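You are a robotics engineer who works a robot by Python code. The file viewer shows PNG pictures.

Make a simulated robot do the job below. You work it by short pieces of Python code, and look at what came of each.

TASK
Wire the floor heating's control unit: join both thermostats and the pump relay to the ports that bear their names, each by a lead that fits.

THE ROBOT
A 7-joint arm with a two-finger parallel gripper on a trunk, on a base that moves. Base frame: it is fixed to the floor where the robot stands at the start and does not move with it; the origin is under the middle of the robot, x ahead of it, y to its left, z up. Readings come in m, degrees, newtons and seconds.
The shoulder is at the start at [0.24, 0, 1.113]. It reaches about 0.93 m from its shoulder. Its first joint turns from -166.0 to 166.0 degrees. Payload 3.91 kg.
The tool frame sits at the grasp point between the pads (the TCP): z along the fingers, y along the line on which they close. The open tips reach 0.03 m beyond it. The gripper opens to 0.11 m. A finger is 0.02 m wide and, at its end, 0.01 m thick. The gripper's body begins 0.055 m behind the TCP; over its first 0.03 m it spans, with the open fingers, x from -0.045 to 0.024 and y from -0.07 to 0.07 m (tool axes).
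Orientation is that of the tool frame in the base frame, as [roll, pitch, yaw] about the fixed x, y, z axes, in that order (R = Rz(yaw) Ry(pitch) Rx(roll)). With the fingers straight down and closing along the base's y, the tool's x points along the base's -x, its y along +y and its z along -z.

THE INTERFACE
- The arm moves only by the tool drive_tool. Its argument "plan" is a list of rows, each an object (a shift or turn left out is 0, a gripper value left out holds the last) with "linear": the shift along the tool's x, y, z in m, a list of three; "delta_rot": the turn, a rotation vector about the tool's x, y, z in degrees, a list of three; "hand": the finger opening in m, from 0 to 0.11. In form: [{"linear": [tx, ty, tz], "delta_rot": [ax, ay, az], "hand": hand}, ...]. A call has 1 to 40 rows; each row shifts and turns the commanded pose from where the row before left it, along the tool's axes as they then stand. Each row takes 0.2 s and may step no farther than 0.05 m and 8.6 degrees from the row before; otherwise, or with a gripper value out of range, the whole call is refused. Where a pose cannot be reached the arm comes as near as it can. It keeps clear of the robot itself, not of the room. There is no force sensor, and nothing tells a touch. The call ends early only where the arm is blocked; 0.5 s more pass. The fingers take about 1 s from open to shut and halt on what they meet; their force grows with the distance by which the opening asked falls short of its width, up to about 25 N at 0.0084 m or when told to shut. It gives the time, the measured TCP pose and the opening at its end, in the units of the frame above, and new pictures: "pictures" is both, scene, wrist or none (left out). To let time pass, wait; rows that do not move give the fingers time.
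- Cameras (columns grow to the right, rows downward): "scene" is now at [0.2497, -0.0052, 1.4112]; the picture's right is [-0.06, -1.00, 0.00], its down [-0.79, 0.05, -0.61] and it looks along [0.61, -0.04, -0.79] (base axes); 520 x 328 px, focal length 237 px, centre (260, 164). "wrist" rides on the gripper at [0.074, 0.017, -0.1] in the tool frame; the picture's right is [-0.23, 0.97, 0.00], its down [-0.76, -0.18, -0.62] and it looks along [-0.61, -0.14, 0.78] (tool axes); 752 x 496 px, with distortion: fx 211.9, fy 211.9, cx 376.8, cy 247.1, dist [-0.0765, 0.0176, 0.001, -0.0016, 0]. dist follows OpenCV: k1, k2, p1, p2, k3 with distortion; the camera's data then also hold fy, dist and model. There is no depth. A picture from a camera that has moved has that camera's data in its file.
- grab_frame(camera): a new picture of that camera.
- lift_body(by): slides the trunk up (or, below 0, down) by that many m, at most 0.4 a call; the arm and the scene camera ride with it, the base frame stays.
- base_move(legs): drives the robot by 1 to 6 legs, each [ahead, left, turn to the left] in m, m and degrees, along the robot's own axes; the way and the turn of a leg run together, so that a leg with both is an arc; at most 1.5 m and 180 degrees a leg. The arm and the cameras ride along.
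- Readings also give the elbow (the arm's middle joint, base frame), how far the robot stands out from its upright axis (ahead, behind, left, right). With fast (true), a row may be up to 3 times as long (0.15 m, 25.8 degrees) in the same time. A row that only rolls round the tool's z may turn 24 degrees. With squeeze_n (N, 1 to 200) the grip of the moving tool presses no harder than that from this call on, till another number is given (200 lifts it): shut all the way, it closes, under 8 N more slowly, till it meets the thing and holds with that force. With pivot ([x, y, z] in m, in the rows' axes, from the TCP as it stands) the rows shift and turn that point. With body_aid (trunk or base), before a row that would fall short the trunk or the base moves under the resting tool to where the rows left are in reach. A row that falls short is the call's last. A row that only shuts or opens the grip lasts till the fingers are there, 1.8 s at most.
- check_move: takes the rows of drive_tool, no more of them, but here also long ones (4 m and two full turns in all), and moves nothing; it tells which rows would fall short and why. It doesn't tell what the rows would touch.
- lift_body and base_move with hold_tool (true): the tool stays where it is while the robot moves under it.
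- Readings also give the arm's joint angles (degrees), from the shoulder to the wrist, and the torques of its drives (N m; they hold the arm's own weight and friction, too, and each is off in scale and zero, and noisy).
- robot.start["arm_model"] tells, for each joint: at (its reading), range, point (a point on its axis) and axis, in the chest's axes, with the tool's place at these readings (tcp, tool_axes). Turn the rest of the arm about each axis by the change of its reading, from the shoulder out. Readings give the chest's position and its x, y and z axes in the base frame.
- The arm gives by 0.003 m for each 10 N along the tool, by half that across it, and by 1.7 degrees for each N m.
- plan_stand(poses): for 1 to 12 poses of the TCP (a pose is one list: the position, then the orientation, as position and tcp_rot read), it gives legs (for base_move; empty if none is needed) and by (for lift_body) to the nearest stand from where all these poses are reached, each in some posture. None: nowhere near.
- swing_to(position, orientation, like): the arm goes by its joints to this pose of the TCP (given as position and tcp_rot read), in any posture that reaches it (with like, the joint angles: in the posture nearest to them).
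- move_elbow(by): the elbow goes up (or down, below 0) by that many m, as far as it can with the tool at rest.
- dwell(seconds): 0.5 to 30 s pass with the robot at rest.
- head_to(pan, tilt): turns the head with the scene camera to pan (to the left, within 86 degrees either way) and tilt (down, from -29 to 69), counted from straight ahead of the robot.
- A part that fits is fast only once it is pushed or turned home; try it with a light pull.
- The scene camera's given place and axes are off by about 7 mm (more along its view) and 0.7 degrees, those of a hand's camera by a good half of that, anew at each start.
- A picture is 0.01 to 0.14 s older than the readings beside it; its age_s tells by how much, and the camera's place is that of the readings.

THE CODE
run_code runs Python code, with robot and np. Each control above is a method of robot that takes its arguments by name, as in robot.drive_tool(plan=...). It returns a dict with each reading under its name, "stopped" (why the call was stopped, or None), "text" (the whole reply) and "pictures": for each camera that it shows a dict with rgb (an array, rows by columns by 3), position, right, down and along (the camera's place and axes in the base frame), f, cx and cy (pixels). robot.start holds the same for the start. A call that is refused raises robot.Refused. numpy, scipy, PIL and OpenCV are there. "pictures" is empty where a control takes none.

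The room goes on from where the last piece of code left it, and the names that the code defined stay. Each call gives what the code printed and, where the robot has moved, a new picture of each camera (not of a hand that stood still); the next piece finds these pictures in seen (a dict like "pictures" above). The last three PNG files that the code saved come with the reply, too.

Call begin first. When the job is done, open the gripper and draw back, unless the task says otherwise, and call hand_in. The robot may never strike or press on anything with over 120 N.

Request:
begin()

```text
The code runs in /workdir/runs/start0.
t: 0.0
position: [0.4603, 0.2109, 1.1492]
tcp_rot: [179.9, 0.0, 180.0]
grip_width: 0.1103
joint angles: [-105.4, 97.6, 50.9, 126.3, 58.3, 115.2, 149.2]
joint torques: [-1.58, 11.0, -8.18, -1.87, -0.07, -0.14, -0.03]
elbow: [0.1727, 0.3514, 1.1835]
trunk travel left (down, up): [-0.628, 0.054]
robot x, y, heading: [-0.0007, 0.0017, 0.2]
stands out: [0.511, 0.34, 0.422, 0.34]
chest position: [0.1397, 0.0003, 1.1132]
chest axes: [[1.0, 0.0, 0.0], [0.0, 1.0, 0.0], [0.0, 0.0, 1.0]]
head pan, tilt: [-3.7, 52.3]
at 0 s; pictures: scene, wrist
```

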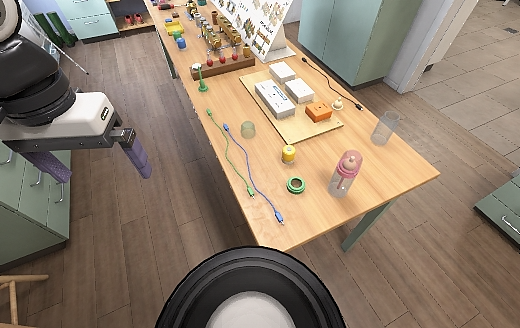

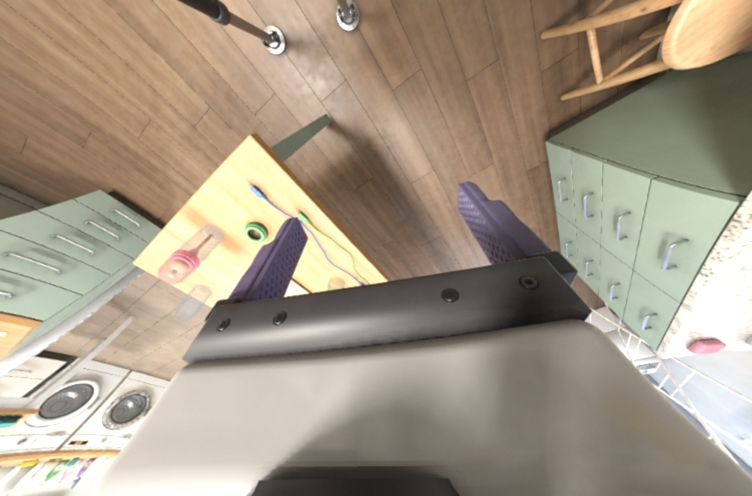

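```python
import cv2, json
from PIL import Image
print({k:v for k,v in robot.start.items() if k!='pictures'})
p=robot.start['pictures']
for c in p: print(c,{k:v for k,v in p[c].items() if k!='rgb'})
def save(rgb,name,scale=1,box=None):
    im=Image.fromarray(np.asarray(rgb).astype(np.uint8))
    if box: im=im.crop(box)
    if scale!=1: im=im.resize((int(im.width*scale),int(im.height*scale)),Image.BICUBIC)
    im.save(name)
save(p['scene']['rgb'],'a.png',4,(140,0,460,270))
```

```text
{'stopped': None, 'text': 't: 0.0\nposition: [0.4603, 0.2109, 1.1492]\ntcp_rot: [179.9, 0.0, 180.0]\ngrip_width: 0.1103\njoint angles: [-105.4, 97.6, 50.9, 126.3, 58.3, 115.2, 149.2]\njoint torques: [-1.58, 11.0, -8.18, -1.87, -0.07, -0.14, -0.03]\nelbow: [0.1727, 0.3514, 1.1835]\ntrunk travel left (down, up): [-0.628, 0.054]\nrobot x, y, heading: [-0.0007, 0.0017, 0.2]\nstands out: [0.511, 0.34, 0.422, 0.34]\nchest position: [0.1397, 0.0003, 1.1132]\nchest axes: [[1.0, 0.0, 0.0], [0.0, 1.0, 0.0], [0.0, 0.0, 1.0]]\nhead pan, tilt: [-3.7, 52.3]', 't': 0.0, 'position': [0.4603, 0.2109, 1.1492], 'tcp_rot': [179.9, 0.0, 180.0], 'grip_width': 0.1103, 'joint angles': [-105.4, 97.6, 50.9, 126.3, 58.3, 115.2, 149.2], 'joint torques': [-1.58, 11.0, -8.18, -1.87, -0.07, -0.14, -0.03], 'elbow': [0.1727, 0.3514, 1.1835], 'trunk travel left (down, up)': [-0.628, 0.054], 'robot x, y, heading': [-0.0007, 0.0017, 0.2], 'stands out': [0.511, 0.34, 0.422, 0.34], 'chest position': [0.1397, 0.0003, 1.1132], 'chest axes': [[1.0, 0.0, 0.0], [0.0, 1.0, 0.0], [0.0, 0.0, 1.0]], 'head pan, tilt': [-3.7, 52.3], 'arm_model': {'at': [-105.42, 97.56, 50.92, 126.33, 58.26, 115.16, 149.16], 'range': [[-164.0, 164.0], [-66.0, 124.0], [-147.0, 147.0], [2.0, 147.0], [-164.0, 164.0], [-115.0, 115.0], [-172.0, 172.0]], 'point':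 [[0.1, 0.0, 0.1], [0.1, 0.0, 0.0], [0.0715, 0.1032, 0.0142], [0.0323, 0.3485, 0.0694], [0.1304, 0.3248, 0.1352], [0.3206, 0.2112, 0.2394], [0.3206, 0.2112, 0.1694]], 'axis': [[0.0, 0.0, -1.0], [0.964, 0.2658, 0.0], [-0.2635, 0.9556, 0.1315], [0.5805, 0.266, -0.7696], [0.7768, -0.4642, 0.4255], [0.5129, 0.8584, 0.0001], [0.0004, -0.0001, -1.0]], 'slides': [False, False, False, False, False, False, False], 'tcp': [0.3206, 0.2112, 0.0344], 'tool_axes': [[-1.0, 0.0003, -0.0004], [0.0003, 1.0, -0.0001], [0.0004, -0.0001, -1.0]]}}
scene {'position': array([ 0.2497, -0.0052,  1.4112]), 'right': array([-0.0645, -0.9979,  0.    ]), 'down': array([-0.7892,  0.051 , -0.612 ]), 'along': array([ 0.6107, -0.0395, -0.7908]), 'f': 237.2, 'cx': 260.0, 'cy': 164.0, 'age_s': 0.055}
wrist {'position': array([0.3879, 0.2287, 1.2485]), 'right': array([ 2.280e-01,  9.737e-01, -1.000e-04]), 'down': array([ 0.7623, -0.1785,  0.6221]), 'along': array([ 0.6058, -0.1419, -0.7829]), 'f': 211.9, 'cx': 376.8, 'cy': 247.1, 'fy': 211.9, 'dist': array([-0.0765,  0.0176,  0.001 , -0.0016,  0.    ]), 'model': 'radial', 'age_s': 0.029}
at 0 s; pictures: a.png
```

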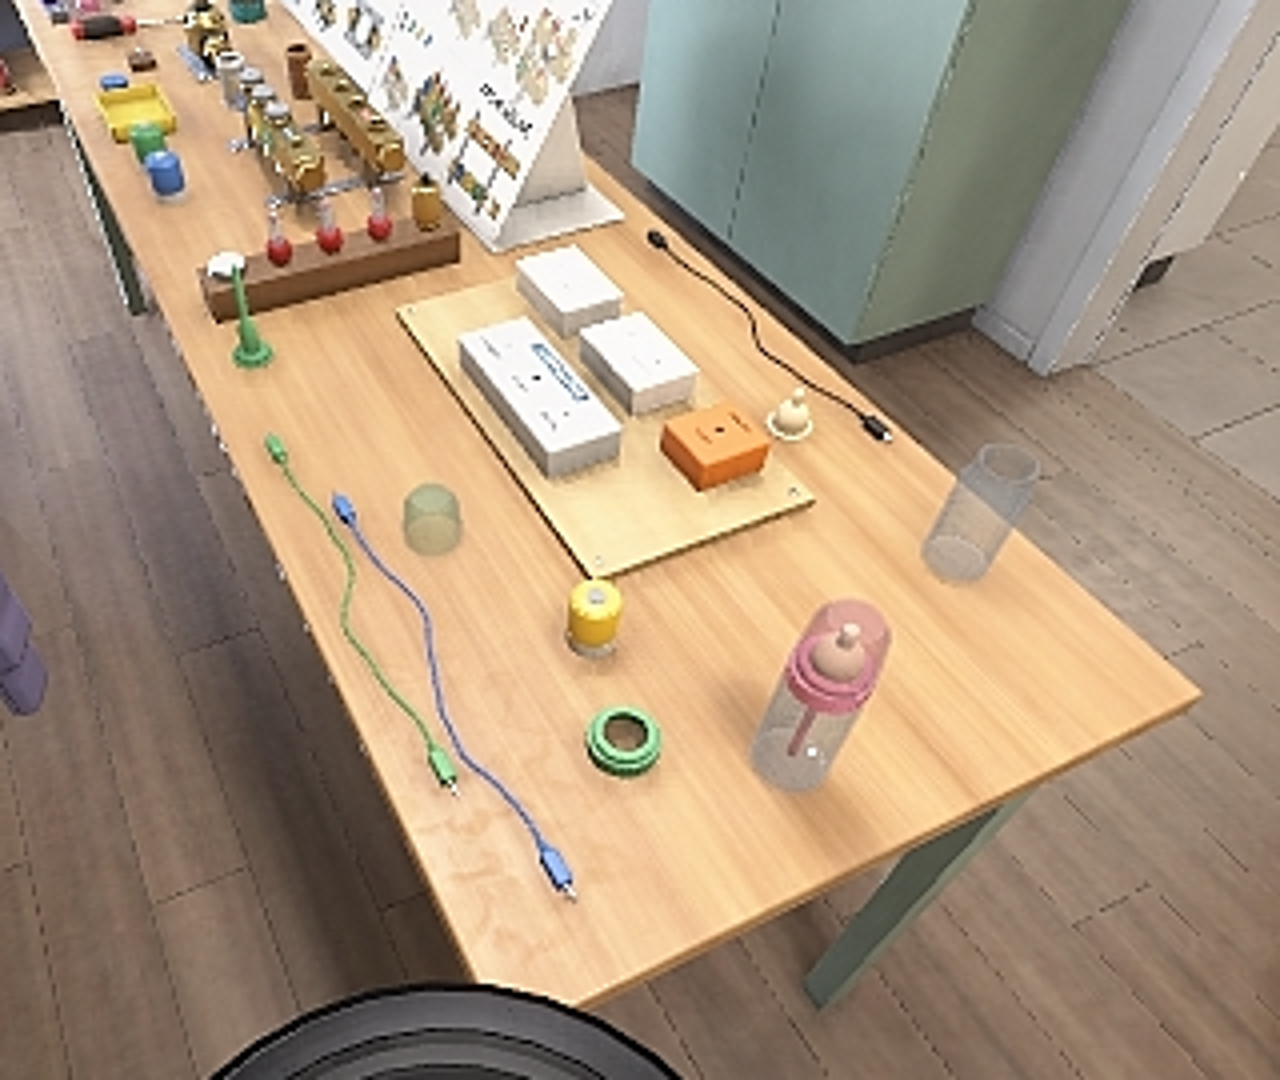

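```python
from scipy.spatial.transform import Rotation as Rot
def ray(c,u,v):
    if 'dist' in c:
        K=np.array([[c['f'],0,c['cx']],[0,c.get('fy',c['f']),c['cy']],[0,0,1]])
        x,y=cv2.undistortPointsIter(np.array([[[u,v]]],float),K,np.array(c['dist']),None,None,(3,50,1e-10))[0,0]
    else:
        x=(u-c['cx'])/c['f']; y=(v-c['cy'])/c['f']
    d=x*np.array(c['right'])+y*np.array(c['down'])+np.array(c['along'])
    return np.array(c['position']),d/np.linalg.norm(d)
def proj(c,P):
    P=np.atleast_2d(np.array(P,float))-np.array(c['position'])
    M=np.array([c['right'],c['down'],c['along']])
    q=P@M.T
    x=q[:,0]/q[:,2]; y=q[:,1]/q[:,2]
    if 'dist' in c:
        k1,k2,p1,p2,k3=c['dist']; r2=x*x+y*y; s=1+k1*r2+k2*r2**2+k3*r2**3
        x,y=x*s+2*p1*x*y+p2*(r2+2*x*x), y*s+p1*(r2+2*y*y)+2*p2*x*y
    return np.stack([x*c['f']+c['cx'],y*c.get('fy',c['f'])+c['cy']],1).squeeze()
def tri(obs):
    A=np.zeros((3,3));b=np.zeros(3)
    for c,u,v in obs:
        o,d=ray(c,u,v); M=np.eye(3)-np.outer(d,d); A+=M; b+=M@o
    P=np.linalg.solve(A,b)
    return P,[np.round(proj(c,P)-[u,v],1) for c,u,v in obs]
def onz(c,u,v,z):
    o,d=ray(c,u,v); return o+d*(z-o[2])/d[2]
np.set_printoptions(precision=4,suppress=True)
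s,w=p['scene'],p['wrist']
print(tri([(s,285,252),(w,252,134)]))
print(tri([(s,440,173),(w,134,263)]))
print(tri([(s,296,185),(w,257,231)]))
print(tri([(s,279,217),(w,257,192)]))
for n,(u,v) in dict(c1=(285,252),c2=(440,173),e=(150,10),b1=(288,145),b2=(343,125),b3=(239,78),g1=(209,113),g2=(251,192),bl1=(226,128),bl2=(279,217),k1=(304,60),k2=(359,107),pink=(338,190),glass=(379,140),yel=(288,159),ring=(296,186),cap=(248,134),stem=(203,89),teat=(338,106)).items(): print(n,onz(s,u,v,0.75))
```

```text
(array([ 0.4277, -0.0726,  0.7488]), [array([-4.2,  9.7]), array([-1.6, 12.6])])
(array([ 0.6239, -0.5749,  0.8203]), [array([-0.2,  3.3]), array([0.2, 3.4])])
(array([ 0.6114, -0.1332,  0.8194]), [array([-0.3,  3. ]), array([0.2, 3.5])])
(array([ 0.5157, -0.0718,  0.8211]), [array([-0.5,  2.5]), array([0.1, 3.1])])
c1 [ 0.4518 -0.0869  0.75  ]
c2 [ 0.6817 -0.6508  0.75  ]
e [2.1873 0.6504 0.75  ]
b1 [ 0.8436 -0.1491  0.75  ]
b2 [ 0.9374 -0.3856  0.75  ]
b3 [1.2987 0.0301 0.75  ]
g1 [1.0463 0.1594 0.75  ]
g2 [ 0.6481 -0.0018  0.75  ]
bl1 [0.9505 0.0856 0.75  ]
bl2 [ 0.5557 -0.0822  0.75  ]
k1 [ 1.4453 -0.3177  0.75  ]
k2 [ 1.0441 -0.4862  0.75  ]
pink [ 0.6374 -0.2842  0.75  ]
glass [ 0.8468 -0.4999  0.75  ]
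yel [ 0.7765 -0.1398  0.75  ]
ring [ 0.6614 -0.1505  0.75  ]
cap [ 0.9113 -0.001   0.75  ]
stem [1.2191 0.1987 0.75  ]
teat [ 1.0566 -0.3972  0.75  ]
at 0 s; pictures: none, as the robot has not moved
```

```python
ims=[]
H={}
for pan,tilt in [(30,40),(75,45),(-50,45),(0,30)]:
    r=robot.head_to(pan=pan,tilt=tilt); H[(pan,tilt)]=r['pictures']['scene']; ims.append(r['pictures']['scene']['rgb'])
save(np.vstack([np.hstack(ims[:2]),np.hstack(ims[2:])]),'a.png',1.6)
```

```text
at 7 s; pictures: scene, wrist, a.png
```

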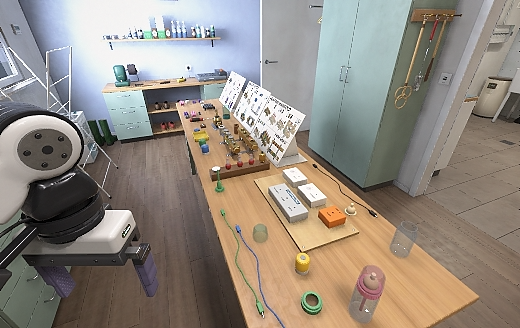

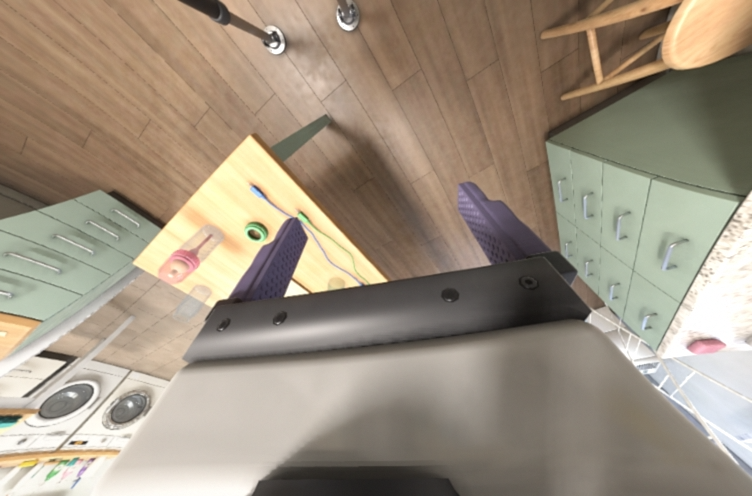

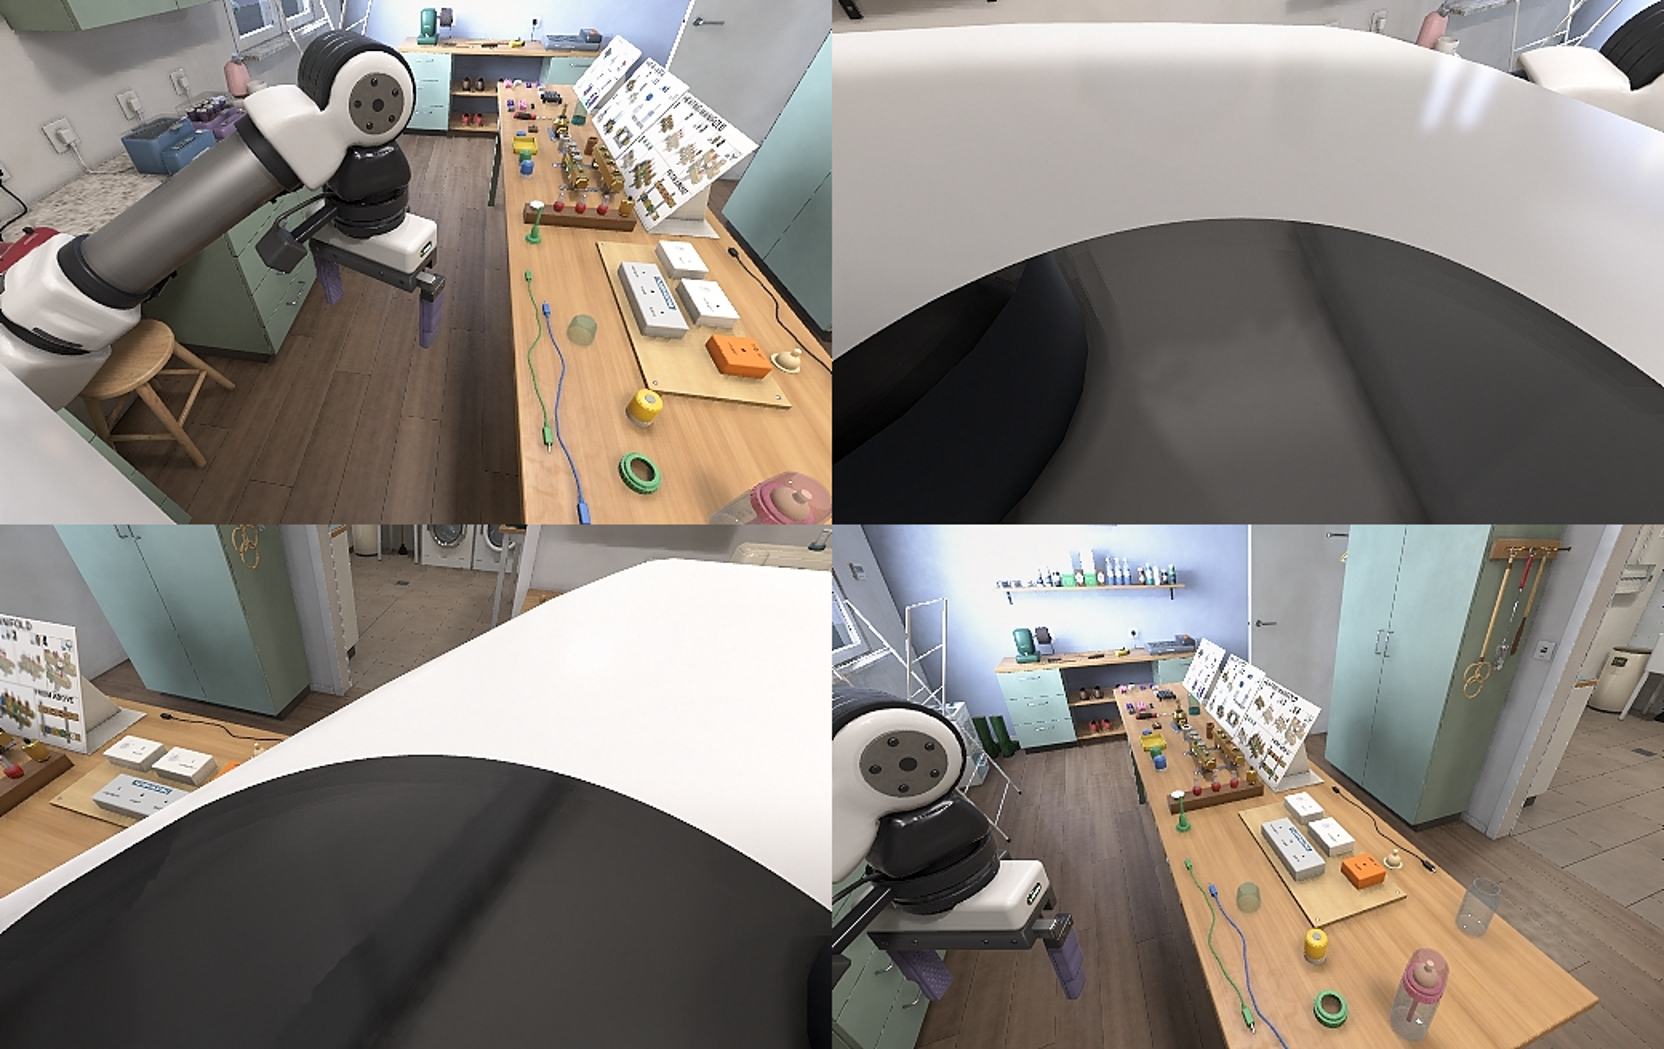

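```python
c=H[(30,40)]
print({k:v for k,v in c.items() if k!='rgb'})
for n,(u,v) in dict(cabcorner=(272,360),cab2=(312,290),stool1=(234,388),stool2=(205,465),leg=(493,205)).items(): print(n,onz(c,u/1.6,v/1.6,0))
for n,(u,v) in dict(e1=(523,520),e2=(510,300),e3=(498,85)).items(): print(n,onz(c,u/1.6,v/1.6,0.815))
for n,(u,v) in dict(cab=(547,141),cab2=(590,290),st=(543,36),st2=(563,97),leg=(330,120),wheel1=(275,40),wheel2=(347,16)).items(): print(n,onz(w,u,v,0))
Z=0.815
for n,(u,v) in dict(c1=(285,252),c2=(440,173),e=(150,10),b1=(288,145),b2=(343,125),b3=(239,78),g1=(209,113),g2=(251,192),bl1=(226,128),bl2=(279,217),k1=(304,60),k2=(359,107),pink=(338,190),glass=(379,140),yel=(288,159),ring=(296,186),cap=(248,134),stem=(203,89),teat=(338,106)).items(): print(n,onz(s,u,v,Z))
```

```text
{'position': array([0.2491, 0.0456, 1.4296]), 'right': array([ 0.4996, -0.8663,  0.    ]), 'down': array([-0.5565, -0.3209, -0.7664]), 'along': array([ 0.6639,  0.3829, -0.6424]), 'f': 237.2, 'cx': 260.0, 'cy': 164.0, 'age_s': 0.047}
cabcorner [0.8132 1.1169 0.    ]
cab2 [1.2454 1.268  0.    ]
stool1 [0.6322 1.1499 0.    ]
stool2 [0.3702 0.9881 0.    ]
leg [2.5556 0.7398 0.    ]
e1 [0.4748 0.0038 0.815 ]
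e2 [0.8758 0.1624 0.815 ]
e3 [2.4811 0.7934 0.815 ]
cab [0.8277 1.1131 0.    ]
cab2 [2.3482 1.914  0.    ]
st [0.3614 0.9908 0.    ]
st2 [0.6211 1.1465 0.    ]
leg [ 0.4756 -0.0412 -0.    ]
wheel1 [ 0.1137 -0.1665  0.    ]
wheel2 [0.1179 0.1655 0.    ]
c1 [ 0.4319 -0.0789  0.815 ]
c2 [ 0.6392 -0.5873  0.815 ]
e [1.9968 0.586  0.815 ]
b1 [ 0.7852 -0.1349  0.815 ]
b2 [ 0.8698 -0.3482  0.815 ]
b3 [1.1955 0.0266 0.815 ]
g1 [0.968  0.1432 0.815 ]
g2 [ 0.6089 -0.0022  0.815 ]
bl1 [0.8816 0.0766 0.815 ]
bl2 [ 0.5256 -0.0746  0.815 ]
k1 [ 1.3278 -0.287   0.815 ]
k2 [ 0.966  -0.4389  0.815 ]
pink [ 0.5993 -0.2568  0.815 ]
glass [ 0.7881 -0.4512  0.815 ]
yel [ 0.7247 -0.1266  0.815 ]
ring [ 0.6209 -0.1362  0.815 ]
cap [ 0.8462 -0.0014  0.815 ]
stem [1.1238 0.1786 0.815 ]
teat [ 0.9773 -0.3587  0.815 ]
at 7 s; pictures: none, as the robot has not moved
```

```python
r=robot.base_move(legs=[[-0.06,0.22,0]])
print(r['text'])
r=robot.head_to(pan=30,tilt=60)
save(r['pictures']['scene']['rgb'],'a.png',2)
```

```text
t: 9.3
position: [0.4005, 0.4296, 1.1479]
tcp_rot: [179.9, 0.0, 180.0]
grip_width: 0.1103
joint angles: [-105.4, 97.6, 50.9, 126.3, 58.3, 115.2, 149.2]
joint torques: [-1.61, 11.56, -8.03, -1.79, 0.01, -0.1, -0.07]
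elbow: [0.1143, 0.565, 1.1812]
trunk travel left (down, up): [-0.628, 0.054]
robot x, y, heading: [-0.0631, 0.2149, -0.0]
stands out: [0.511, 0.34, 0.421, 0.34]
chest position: [0.0804, 0.2171, 1.1138]
chest axes: [[1.0, 0.0001, -0.0002], [-0.0001, 1.0, 0.0005], [0.0002, -0.0005, 1.0]]
head pan, tilt: [-0.1, 30.1]
at 11 s; pictures: scene, wrist, a.png
```

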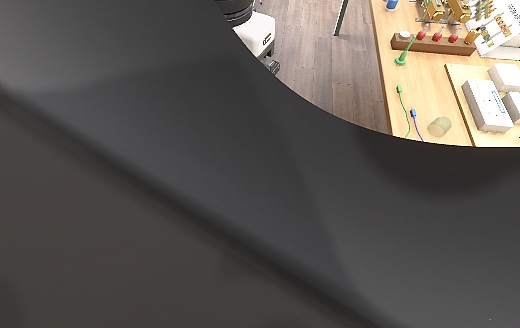

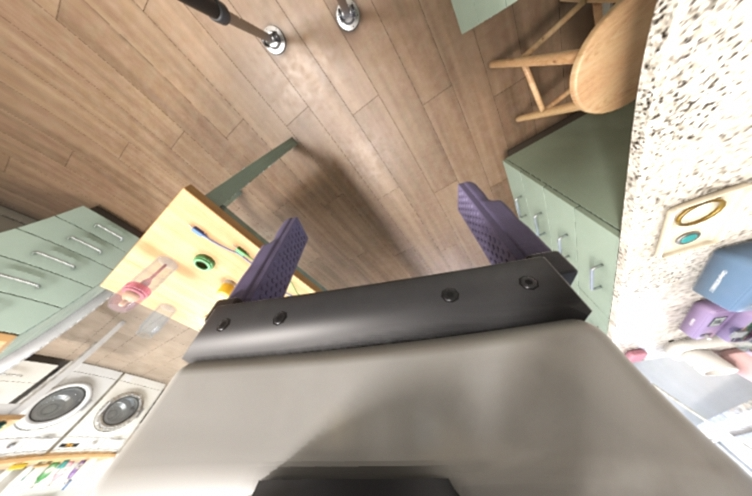

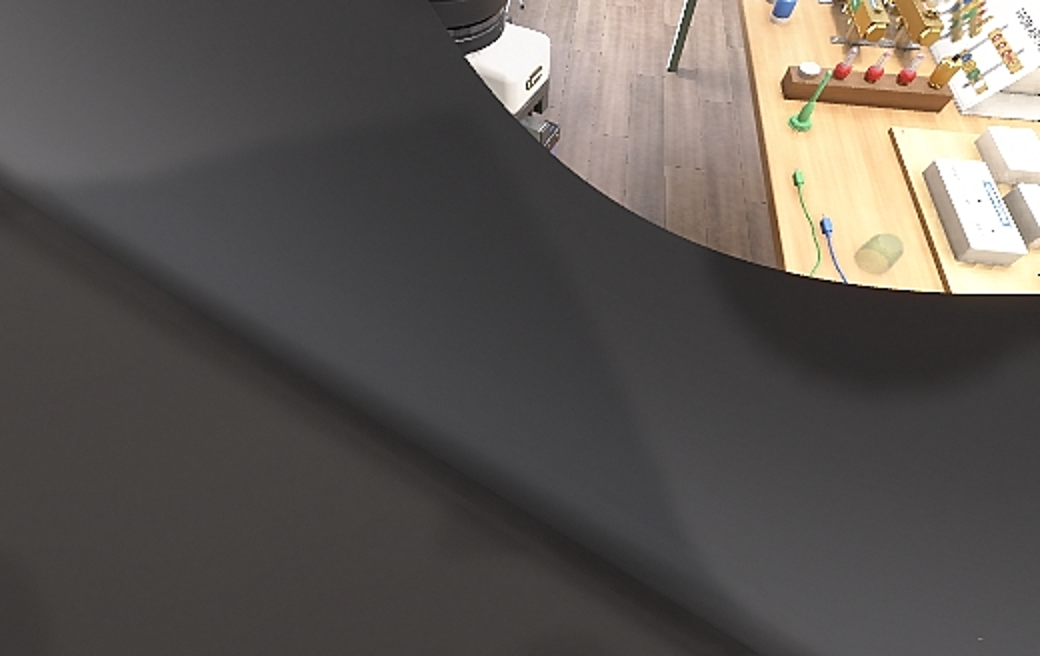

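```python
robot.head_to(pan=0,tilt=45)
r=robot.base_move(legs=[[0,0,-68],[-0.015,0.35,0]])
print(r['text'])
```

```text
t: 18.6
position: [0.6257, 0.0033, 1.1473]
tcp_rot: [-180.0, 0.1, 110.9]
grip_width: 0.1103
joint angles: [-105.4, 97.6, 50.9, 126.3, 58.3, 115.2, 149.2]
joint torques: [-1.8, 11.16, -8.03, -1.91, -0.02, -0.13, -0.08]
elbow: [0.6527, 0.3226, 1.1841]
trunk travel left (down, up): [-0.628, 0.054]
robot x, y, heading: [0.2623, 0.3603, -69.1]
stands out: [0.511, 0.34, 0.421, 0.34]
chest position: [0.3149, 0.2272, 1.1142]
chest axes: [[0.3555, -0.9347, 0.0], [0.9347, 0.3555, 0.0005], [-0.0004, -0.0001, 1.0]]
head pan, tilt: [-0.1, 45.0]
at 19 s; pictures: scene, wrist
```

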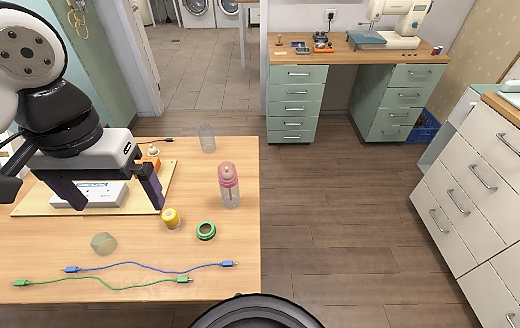

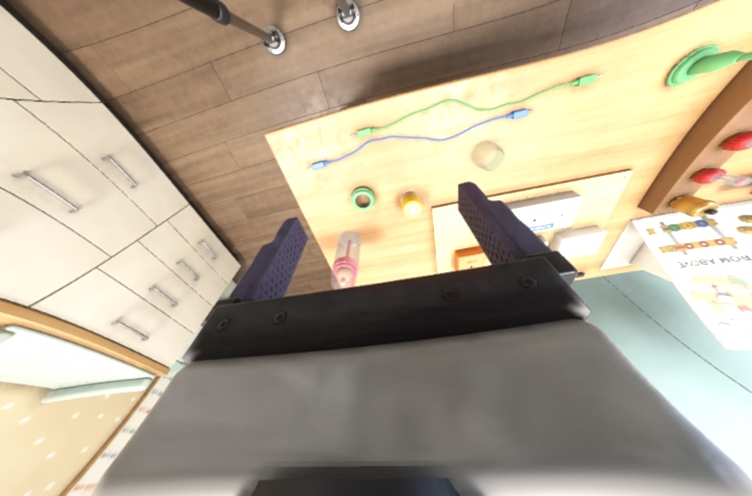

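```python
s1=seen['scene']; w1=seen['wrist']
print(onz(s1,260,298,Z),onz(s1,0,303,Z),onz(s1,258,136,Z))
r=robot.base_move(legs=[[0,0.38,0]])
print(r['text'])
```

```text
[ 0.4162 -0.0405  0.815 ] [0.9676 0.1791 0.815 ] [ 0.6366 -0.5994  0.815 ]
t: 22.2
position: [0.9871, 0.1407, 1.1481]
tcp_rot: [180.0, -0.1, 110.9]
grip_width: 0.1103
joint angles: [-105.4, 97.6, 50.9, 126.3, 58.3, 115.2, 149.2]
joint torques: [-1.63, 11.08, -8.17, -1.84, 0.0, -0.07, -0.02]
elbow: [1.0127, 0.4604, 1.1816]
trunk travel left (down, up): [-0.628, 0.054]
robot x, y, heading: [0.6258, 0.4944, -69.3]
stands out: [0.511, 0.34, 0.422, 0.34]
chest position: [0.6761, 0.3647, 1.1145]
chest axes: [[0.3576, -0.9339, 0.0], [0.9339, 0.3576, 0.0003], [-0.0003, -0.0001, 1.0]]
head pan, tilt: [-0.1, 45.0]
at 22 s; pictures: scene, wrist
```

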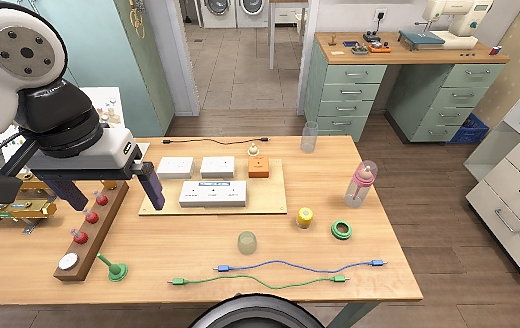

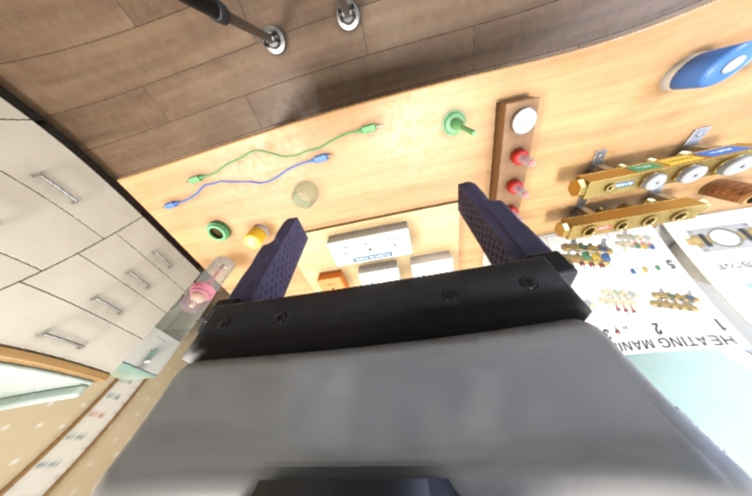

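```python
s2=seen['scene']; w2=seen['wrist']
YAW=-68.4
RT=Rot.from_euler('z',YAW,degrees=True).as_matrix(); OT=np.array([0.6258,0.4944,0])
def toT(P): return (np.array(P)-OT)@RT
def fromT(P): return np.array(P)@RT.T+OT
def camT(c):
    c=dict(c); c['position']=toT(c['position'])
    for k in('right','down','along'): c[k]=np.array(c[k])@RT
    return c
last={'r':r}
def pose(r=None):
    r=r or last['r']
    return toT(r['position']), RT.T@Rot.from_euler('xyz',r['tcp_rot'],degrees=True).as_matrix()
def rows_between(p0,R0,p1,R1,step=0.04,astep=7.5):
    rv=Rot.from_matrix(R0.T@R1).as_rotvec()
    n=int(max(1,np.ceil(np.linalg.norm(p1-p0)/step),np.ceil(np.degrees(np.linalg.norm(rv))/astep)))
    rows=[];R=R0.copy()
    for i in range(n):
        rows.append({'linear':(R.T@(p1-p0)/n).tolist(),'delta_rot':np.degrees(rv/n).tolist()})
        R=R@Rot.from_rotvec(rv/n).as_matrix()
    return rows
def brief(r):
    p,R=pose(r)
    print('t',r['t'],'p',p,'z',R[:,2].round(3),'x',R[:,0].round(3),'g',r['grip_width'],'J',r['joint angles'],'el',toT(r['elbow']).round(2),'stop',r['stopped'])
sT=camT(s2)
for n,(u,v) in dict(corner=(422,298),far=(352,136),edge=(0,304),b1=(139,214),b2=(286,212),b3=(281,158),g1=(178,282),g2=(338,279),bl1=(222,268),bl2=(376,263),k1=(167,142),k2=(264,140),pink=(353,202),glass=(308,149),yel=(304,222),ring=(341,231),cap=(247,246),stem=(118,272),teat=(253,152),wood=(90,279),wood2=(130,185)).items(): print(n,onz(sT,u,v,Z))
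save(s2['rgb'],'a.png',5,(130,120,400,310))
brief(r)
```

```text
corner [ 0.4202 -0.3795  0.815 ]
far [ 1.0207 -0.3902  0.815 ]
edge [0.4204 0.5867 0.815 ]
b1 [0.6566 0.3536 0.815 ]
b2 [ 0.6579 -0.0863  0.815 ]
b3 [ 0.8937 -0.0891  0.815 ]
g1 [0.4626 0.1926 0.815 ]
g2 [ 0.4645 -0.1956  0.815 ]
bl1 [0.4945 0.0896 0.815 ]
bl2 [ 0.502  -0.3022  0.815 ]
k1 [0.9922 0.3586 0.815 ]
k2 [ 0.9997 -0.0286  0.815 ]
pink [ 0.6918 -0.2985  0.815 ]
glass [ 0.9427 -0.1972  0.815 ]
yel [ 0.6231 -0.1356  0.815 ]
ring [ 0.5929 -0.2358  0.815 ]
cap [0.5519 0.0282 0.815 ]
stem [0.4881 0.3472 0.815 ]
teat [0.9283 0.0151 0.815 ]
wood [0.4723 0.4086 0.815 ]
wood2 [0.7702 0.4227 0.815 ]
t 22.2 p [0.4619 0.2057 1.1481] z [-0.002  0.    -1.   ] x [-1.     0.012  0.002] g 0.1103 J [-105.4, 97.6, 50.9, 126.3, 58.3, 115.2, 149.2] el [0.17 0.35 1.18] stop None
at 22 s; pictures: a.png
```

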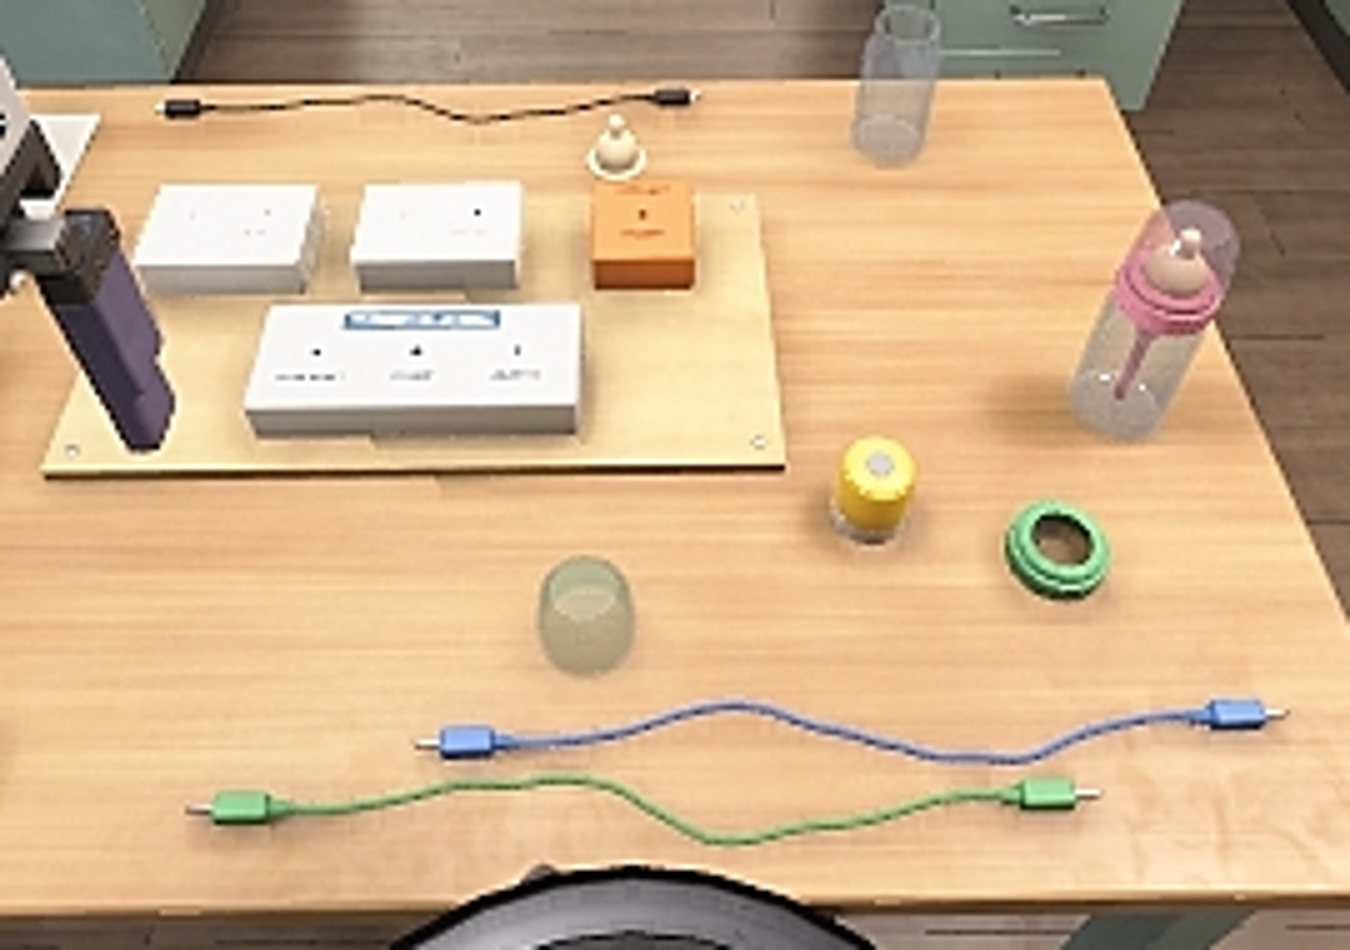

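```python
RD=np.array([[-1,0,0],[0,1,0],[0,0,-1.]])
def Rz(a): return Rot.from_euler('z',a,degrees=True).as_matrix()
def Ry(a): return Rot.from_euler('y',a,degrees=True).as_matrix()
def Rx(a): return Rot.from_euler('x',a,degrees=True).as_matrix()
def goto(p1,R1=None,step=0.04,astep=7.5,hand=None,pictures='none',quiet=False,**kw):
    p0,R0=pose()
    if R1 is None: R1=R0
    rows=rows_between(p0,R0,np.array(p1,float),R1,step,astep)
    if hand is not None: rows[0]['hand']=hand
    for i in range(0,len(rows),40):
        r=robot.drive_tool(plan=rows[i:i+40],pictures=pictures,**kw); last['r']=r
        if r['stopped']: break
    p,R=pose(r)
    e=np.linalg.norm(p-p1); ea=np.degrees(Rot.from_matrix(R.T@R1).magnitude())
    if not quiet or r['stopped'] or e>0.004 or ea>1.5:
        brief(r); print('   err',(p-p1).round(4),round(ea,2))
    if r['stopped']: print(r['text'])
    return r
def chk(p1,R1):
    p0,R0=pose()
    rv=Rot.from_matrix(R0.T@R1).as_rotvec()
    r=robot.check_move(plan=[{'linear':(R0.T@(np.array(p1)-p0)).tolist(),'delta_rot':np.degrees(rv).tolist()}])
    return r
def wr():
    return camT(robot.grab_frame(camera='wrist')['pictures']['wrist'])
def sc():
    return camT(robot.grab_frame(camera='scene')['pictures']['scene'])
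print(chk([0.76,0.13,0.93],RD)['text'])
goto([0.76,0.13,0.93],RD)
A1=wr()
save(np.rot90(A1['rgb'][:300],2),'a.png',2.2)
```

```text
every row is in reach
t 24.7 p [0.761  0.1311 0.9301] z [-0.002 -0.002 -1.   ] x [-1.     0.005  0.002] g 0.1103 J [-62.4, 94.9, 91.8, 94.7, 85.2, 87.9, 147.5] el [0.44 0.3  1.14] stop None
   err [0.001  0.0011 0.0001] 0.33
at 25 s; pictures: scene, wrist, a.png
```

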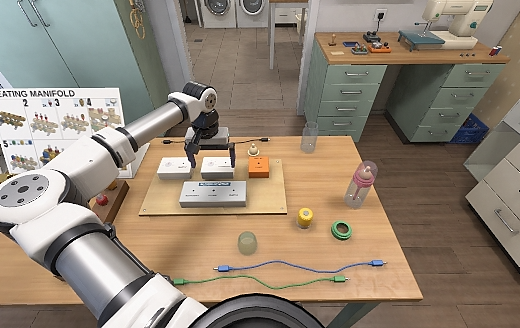

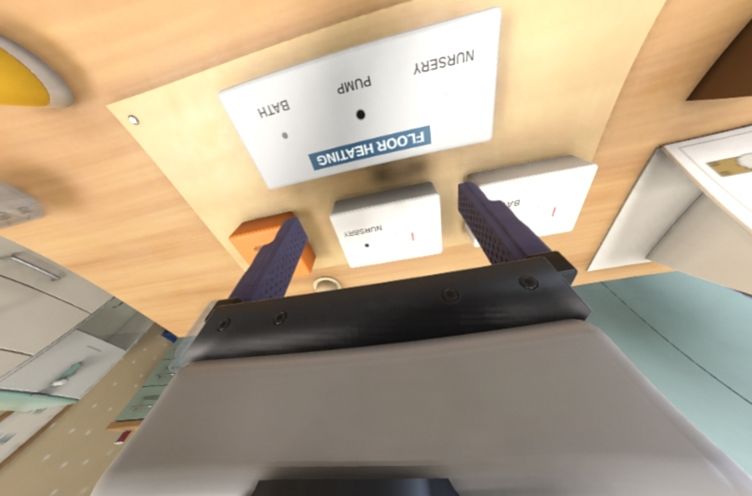

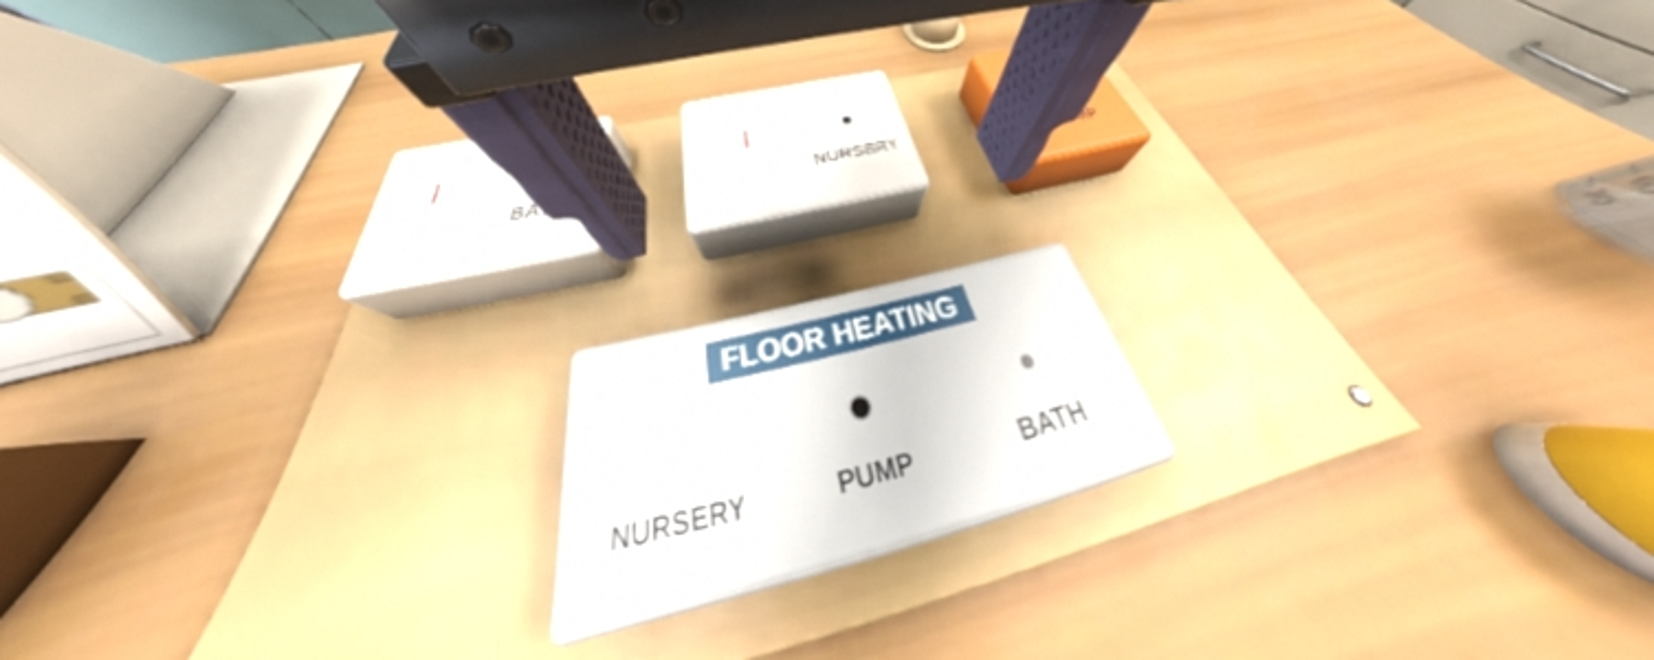

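```python
V=[]
def view(tag=''):
    r=robot.grab_frame(camera='wrist'); c=camT(r['pictures']['wrist']); c['tag']=tag; c['tcp']=pose(); V.append(c)
    p,R=c['tcp']
    return c
def off(c):
    p,R=c['tcp']; return R.T@(c['position']-p), (np.array([c['right'],c['down'],c['along']])@R)
c=view('a'); print(off(c))
r=robot.grab_frame(camera='wrist'); print(r['text'])
for P,R in [([0.82,0.2,0.93],RD),([0.87,0.12,0.93],RD),([0.86,0.04,0.93],RD)]:
    goto(P,R); c=view(); print(off(c))
save(np.vstack([np.rot90(v['rgb'][:280],2) for v in V[1:]]),'a.png',2)
```

```text
(array([ 0.0729,  0.0167, -0.0995]), array([[-0.2261,  0.9741, -0.0004],
       [-0.7613, -0.1769, -0.6238],
       [-0.6078, -0.1407,  0.7815]]))
taken
t 25.7 p [0.8192 0.2014 0.9321] z [-0.002 -0.003 -1.   ] x [-1.    -0.002  0.002] g 0.1103 J [-57.2, 94.2, 92.3, 74.5, 85.1, 89.0, 162.0] el [0.47 0.28 1.14] stop None
   err [-0.0008  0.0014  0.0021] 0.25
(array([ 0.0726,  0.0164, -0.0998]), array([[-0.2252,  0.9744,  0.    ],
       [-0.7619, -0.1761, -0.6233],
       [-0.6072, -0.1402,  0.782 ]]))
t 26.7 p [0.8715 0.1201 0.9293] z [ 0.005  0.009 -1.   ] x [-1.    -0.005 -0.005] g 0.1103 J [-44.5, 94.0, 93.0, 66.3, 85.7, 88.7, 157.5] el [0.52 0.22 1.14] stop None
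   err [ 0.0015  0.0001 -0.0007] 0.66
(array([ 0.0748,  0.0178, -0.0988]), array([[-0.2271,  0.9739, -0.0002],
       [-0.7613, -0.1777, -0.6236],
       [-0.6073, -0.1414,  0.7818]]))
t 27.7 p [0.8584 0.0386 0.9318] z [ 0.     0.002 -1.   ] x [-1.     0.003 -0.   ] g 0.1103 J [-40.9, 94.4, 92.8, 73.1, 85.0, 88.7, 147.6] el [0.54 0.2  1.14] stop None
   err [-0.0016 -0.0014  0.0018] 0.22
(array([ 0.0746,  0.0183, -0.099 ]), array([[-0.2266,  0.974 , -0.0004],
       [-0.7624, -0.1776, -0.6223],
       [-0.6062, -0.1408,  0.7828]]))
at 28 s; pictures: scene, wrist, a.png
```

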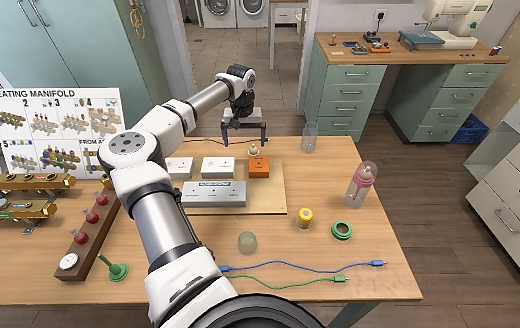

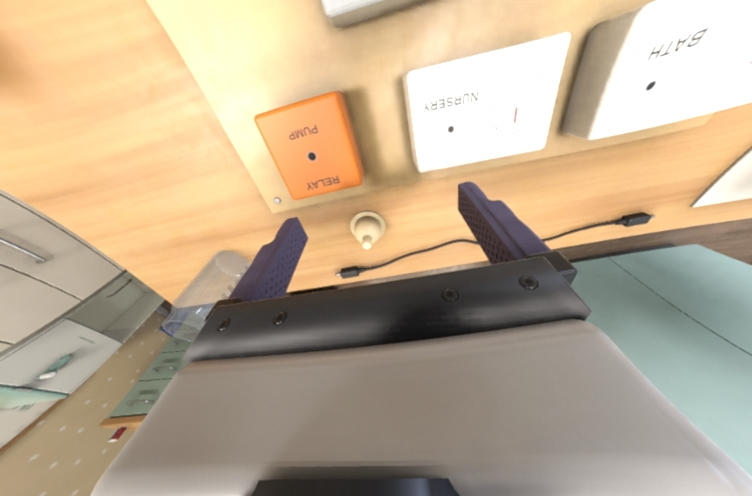

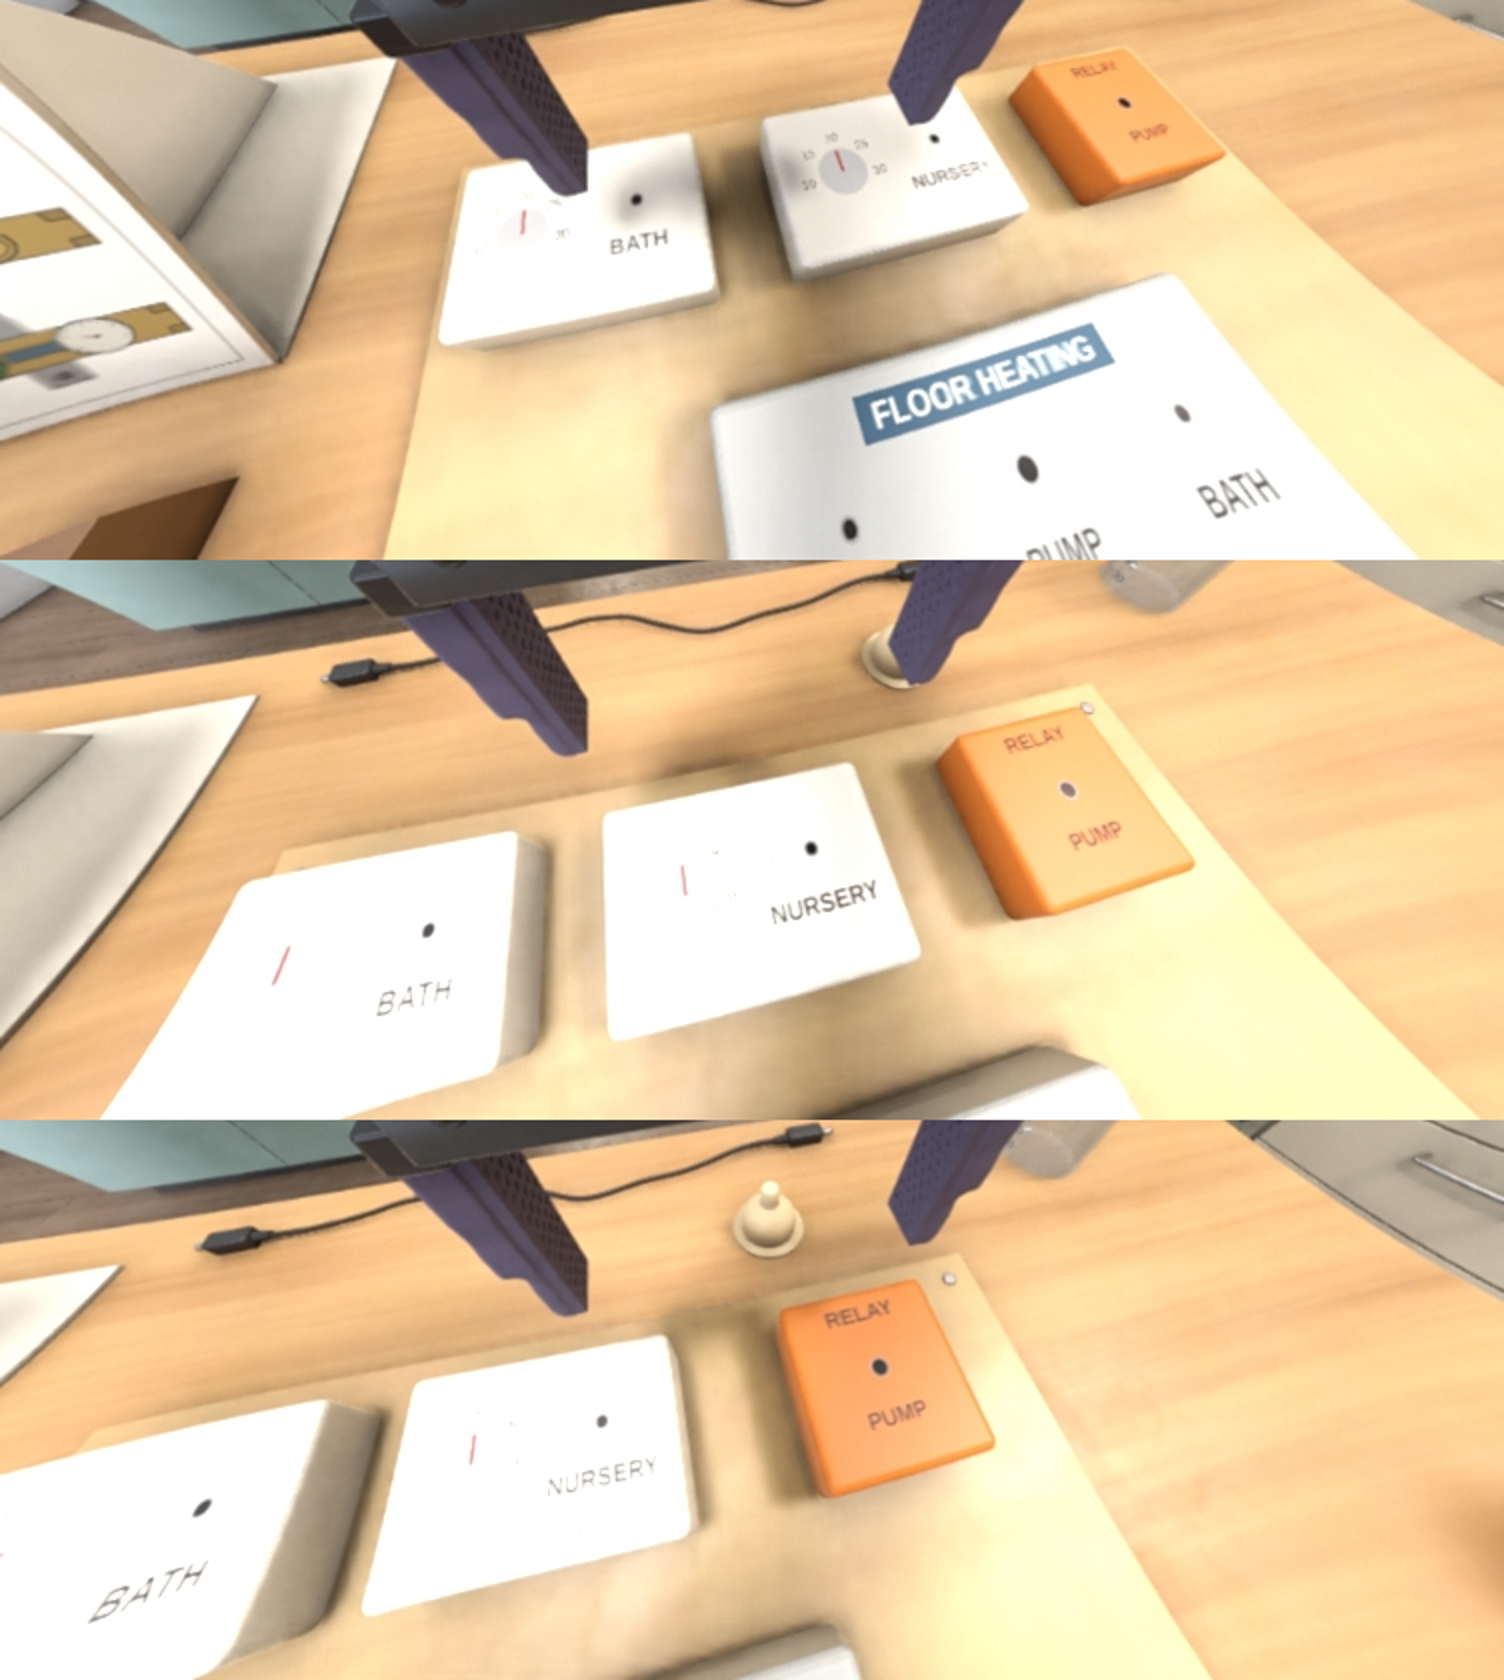

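```python
am=robot.start['arm_model']
Q0=np.array(am['at']);AX=np.array(am['axis']);AX/=np.linalg.norm(AX,axis=1)[:,None];PT=np.array(am['point']);RNG=np.array(am['range'])
def chest():
    r=last['r']; return toT(r['chest position']), RT.T@np.array(r['chest axes']).T
def fk(q,ch=None):
    pc,Rc=ch or chest()
    R=Rc.copy();t=pc.copy();pts=[];axs=[]
    for i in range(7):
        pts.append(R@PT[i]+t);axs.append(R@AX[i])
        Ri=Rot.from_rotvec(AX[i]*np.radians(q[i]-Q0[i])).as_matrix()
        t=t+R@(PT[i]-Ri@PT[i]);R=R@Ri
    return R@np.array(am['tcp'])+t,R@np.array(am['tool_axes']).T,np.array(pts),np.array(axs)
def ik(p,R,q0,ch=None,it=80,center=0.0):
    q=np.array(q0,float)
    for k in range(it):
        pp,RR,pts,axs=fk(q,ch)
        e=np.r_[p-pp,0.25*Rot.from_matrix(R@RR.T).as_rotvec()]
        if np.linalg.norm(e)<1e-5 and center==0: break
        J=np.vstack([np.cross(axs,pp-pts).T,0.25*axs.T])
        Jp=J.T@np.linalg.inv(J@J.T+1e-4*np.eye(6))
        dq=np.degrees(Jp@e)
        if center and k<it-10:
            m=RNG.mean(1);h=(RNG[:,1]-RNG[:,0])/2
            dq+=(np.eye(7)-Jp@J)@(-center*((q-m)/h)**5)
        dq*=min(1,15/max(1e-9,abs(dq).max()))
        q=np.clip(q+dq,RNG[:,0]+1,RNG[:,1]-1)
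    return q,np.linalg.norm(e)
print(fk(last['r']['joint angles'])[:2],pose())
for P,R in [([0.82,0.10,0.93],Rz(35)@RD),([0.76,0.10,0.93],Rz(70)@RD),([0.76,0.16,0.92],Rz(40)@Ry(25)@RD),([0.78,0.13,0.94],Ry(-30)@RD),([0.70,0.13,0.94],Ry(-45)@RD)]:
    t=chk(P,R)['text']
    if 'every row' not in t: print(t); break
    goto(P,R); c=view()
save(np.vstack([np.hstack([v['rgb'][:300] for v in V[4:6]]),np.hstack([v['rgb'][:300] for v in V[6:8]]),np.hstack([V[-1]['rgb'][:300],V[0]['rgb'][:300]])]),'a.png',1.2)
```

```text
(array([0.8576, 0.0391, 0.9293]), array([[-1.    ,  0.0047, -0.0011],
       [ 0.0047,  1.    ,  0.0012],
       [ 0.0011,  0.0013, -1.    ]])) (array([0.8584, 0.0386, 0.9318]), array([[-1.    ,  0.0035,  0.    ],
       [ 0.0035,  1.    ,  0.0017],
       [-0.    ,  0.0017, -1.    ]]))
t 29.1 p [0.8189 0.1007 0.9276] z [ 0.003 -0.002 -1.   ] x [-0.817 -0.576 -0.002] g 0.1103 J [-51.7, 95.2, 93.4, 82.3, 84.2, 87.1, 114.0] el [0.49 0.26 1.14] stop None
   err [-0.0011  0.0007 -0.0024] 0.3
t 30.5 p [0.7606 0.0999 0.9299] z [-0.001 -0.007 -1.   ] x [-0.344 -0.939  0.007] g 0.1103 J [-59.9, 97.2, 93.6, 96.4, 82.8, 85.4, 73.5] el [0.45 0.29 1.16] stop None
   err [ 0.0006 -0.0001 -0.0001] 0.42
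t 32.1 p [0.7603 0.1591 0.9209] z [-0.327 -0.273 -0.905] x [-0.694 -0.58   0.426] g 0.1103 J [-56.5, 89.8, 91.1, 71.1, 68.9, 103.0, 122.6] el [0.47 0.28 1.11] stop None
   err [ 0.0003 -0.0009  0.0009] 0.22
t 34.3 p [0.7805 0.1296 0.9385] z [ 0.502  0.004 -0.865] x [-0.865  0.005 -0.502] g 0.1103 J [-73.7, 91.6, 90.9, 112.7, 109.6, 66.1, 135.8] el [0.38 0.33 1.13] stop None
   err [ 0.0005 -0.0004 -0.0015] 0.37
t 35.4 p [0.7005 0.1293 0.9397] z [ 0.706  0.002 -0.708] x [-0.708 -0.004 -0.706] g 0.1103 J [-90.7, 85.6, 94.0, 134.3, 130.9, 59.9, 125.8] el [0.27 0.36 1.09] stop None
   err [ 0.0005 -0.0007 -0.0003] 0.26
at 35 s; pictures: scene, wrist, a.png
```

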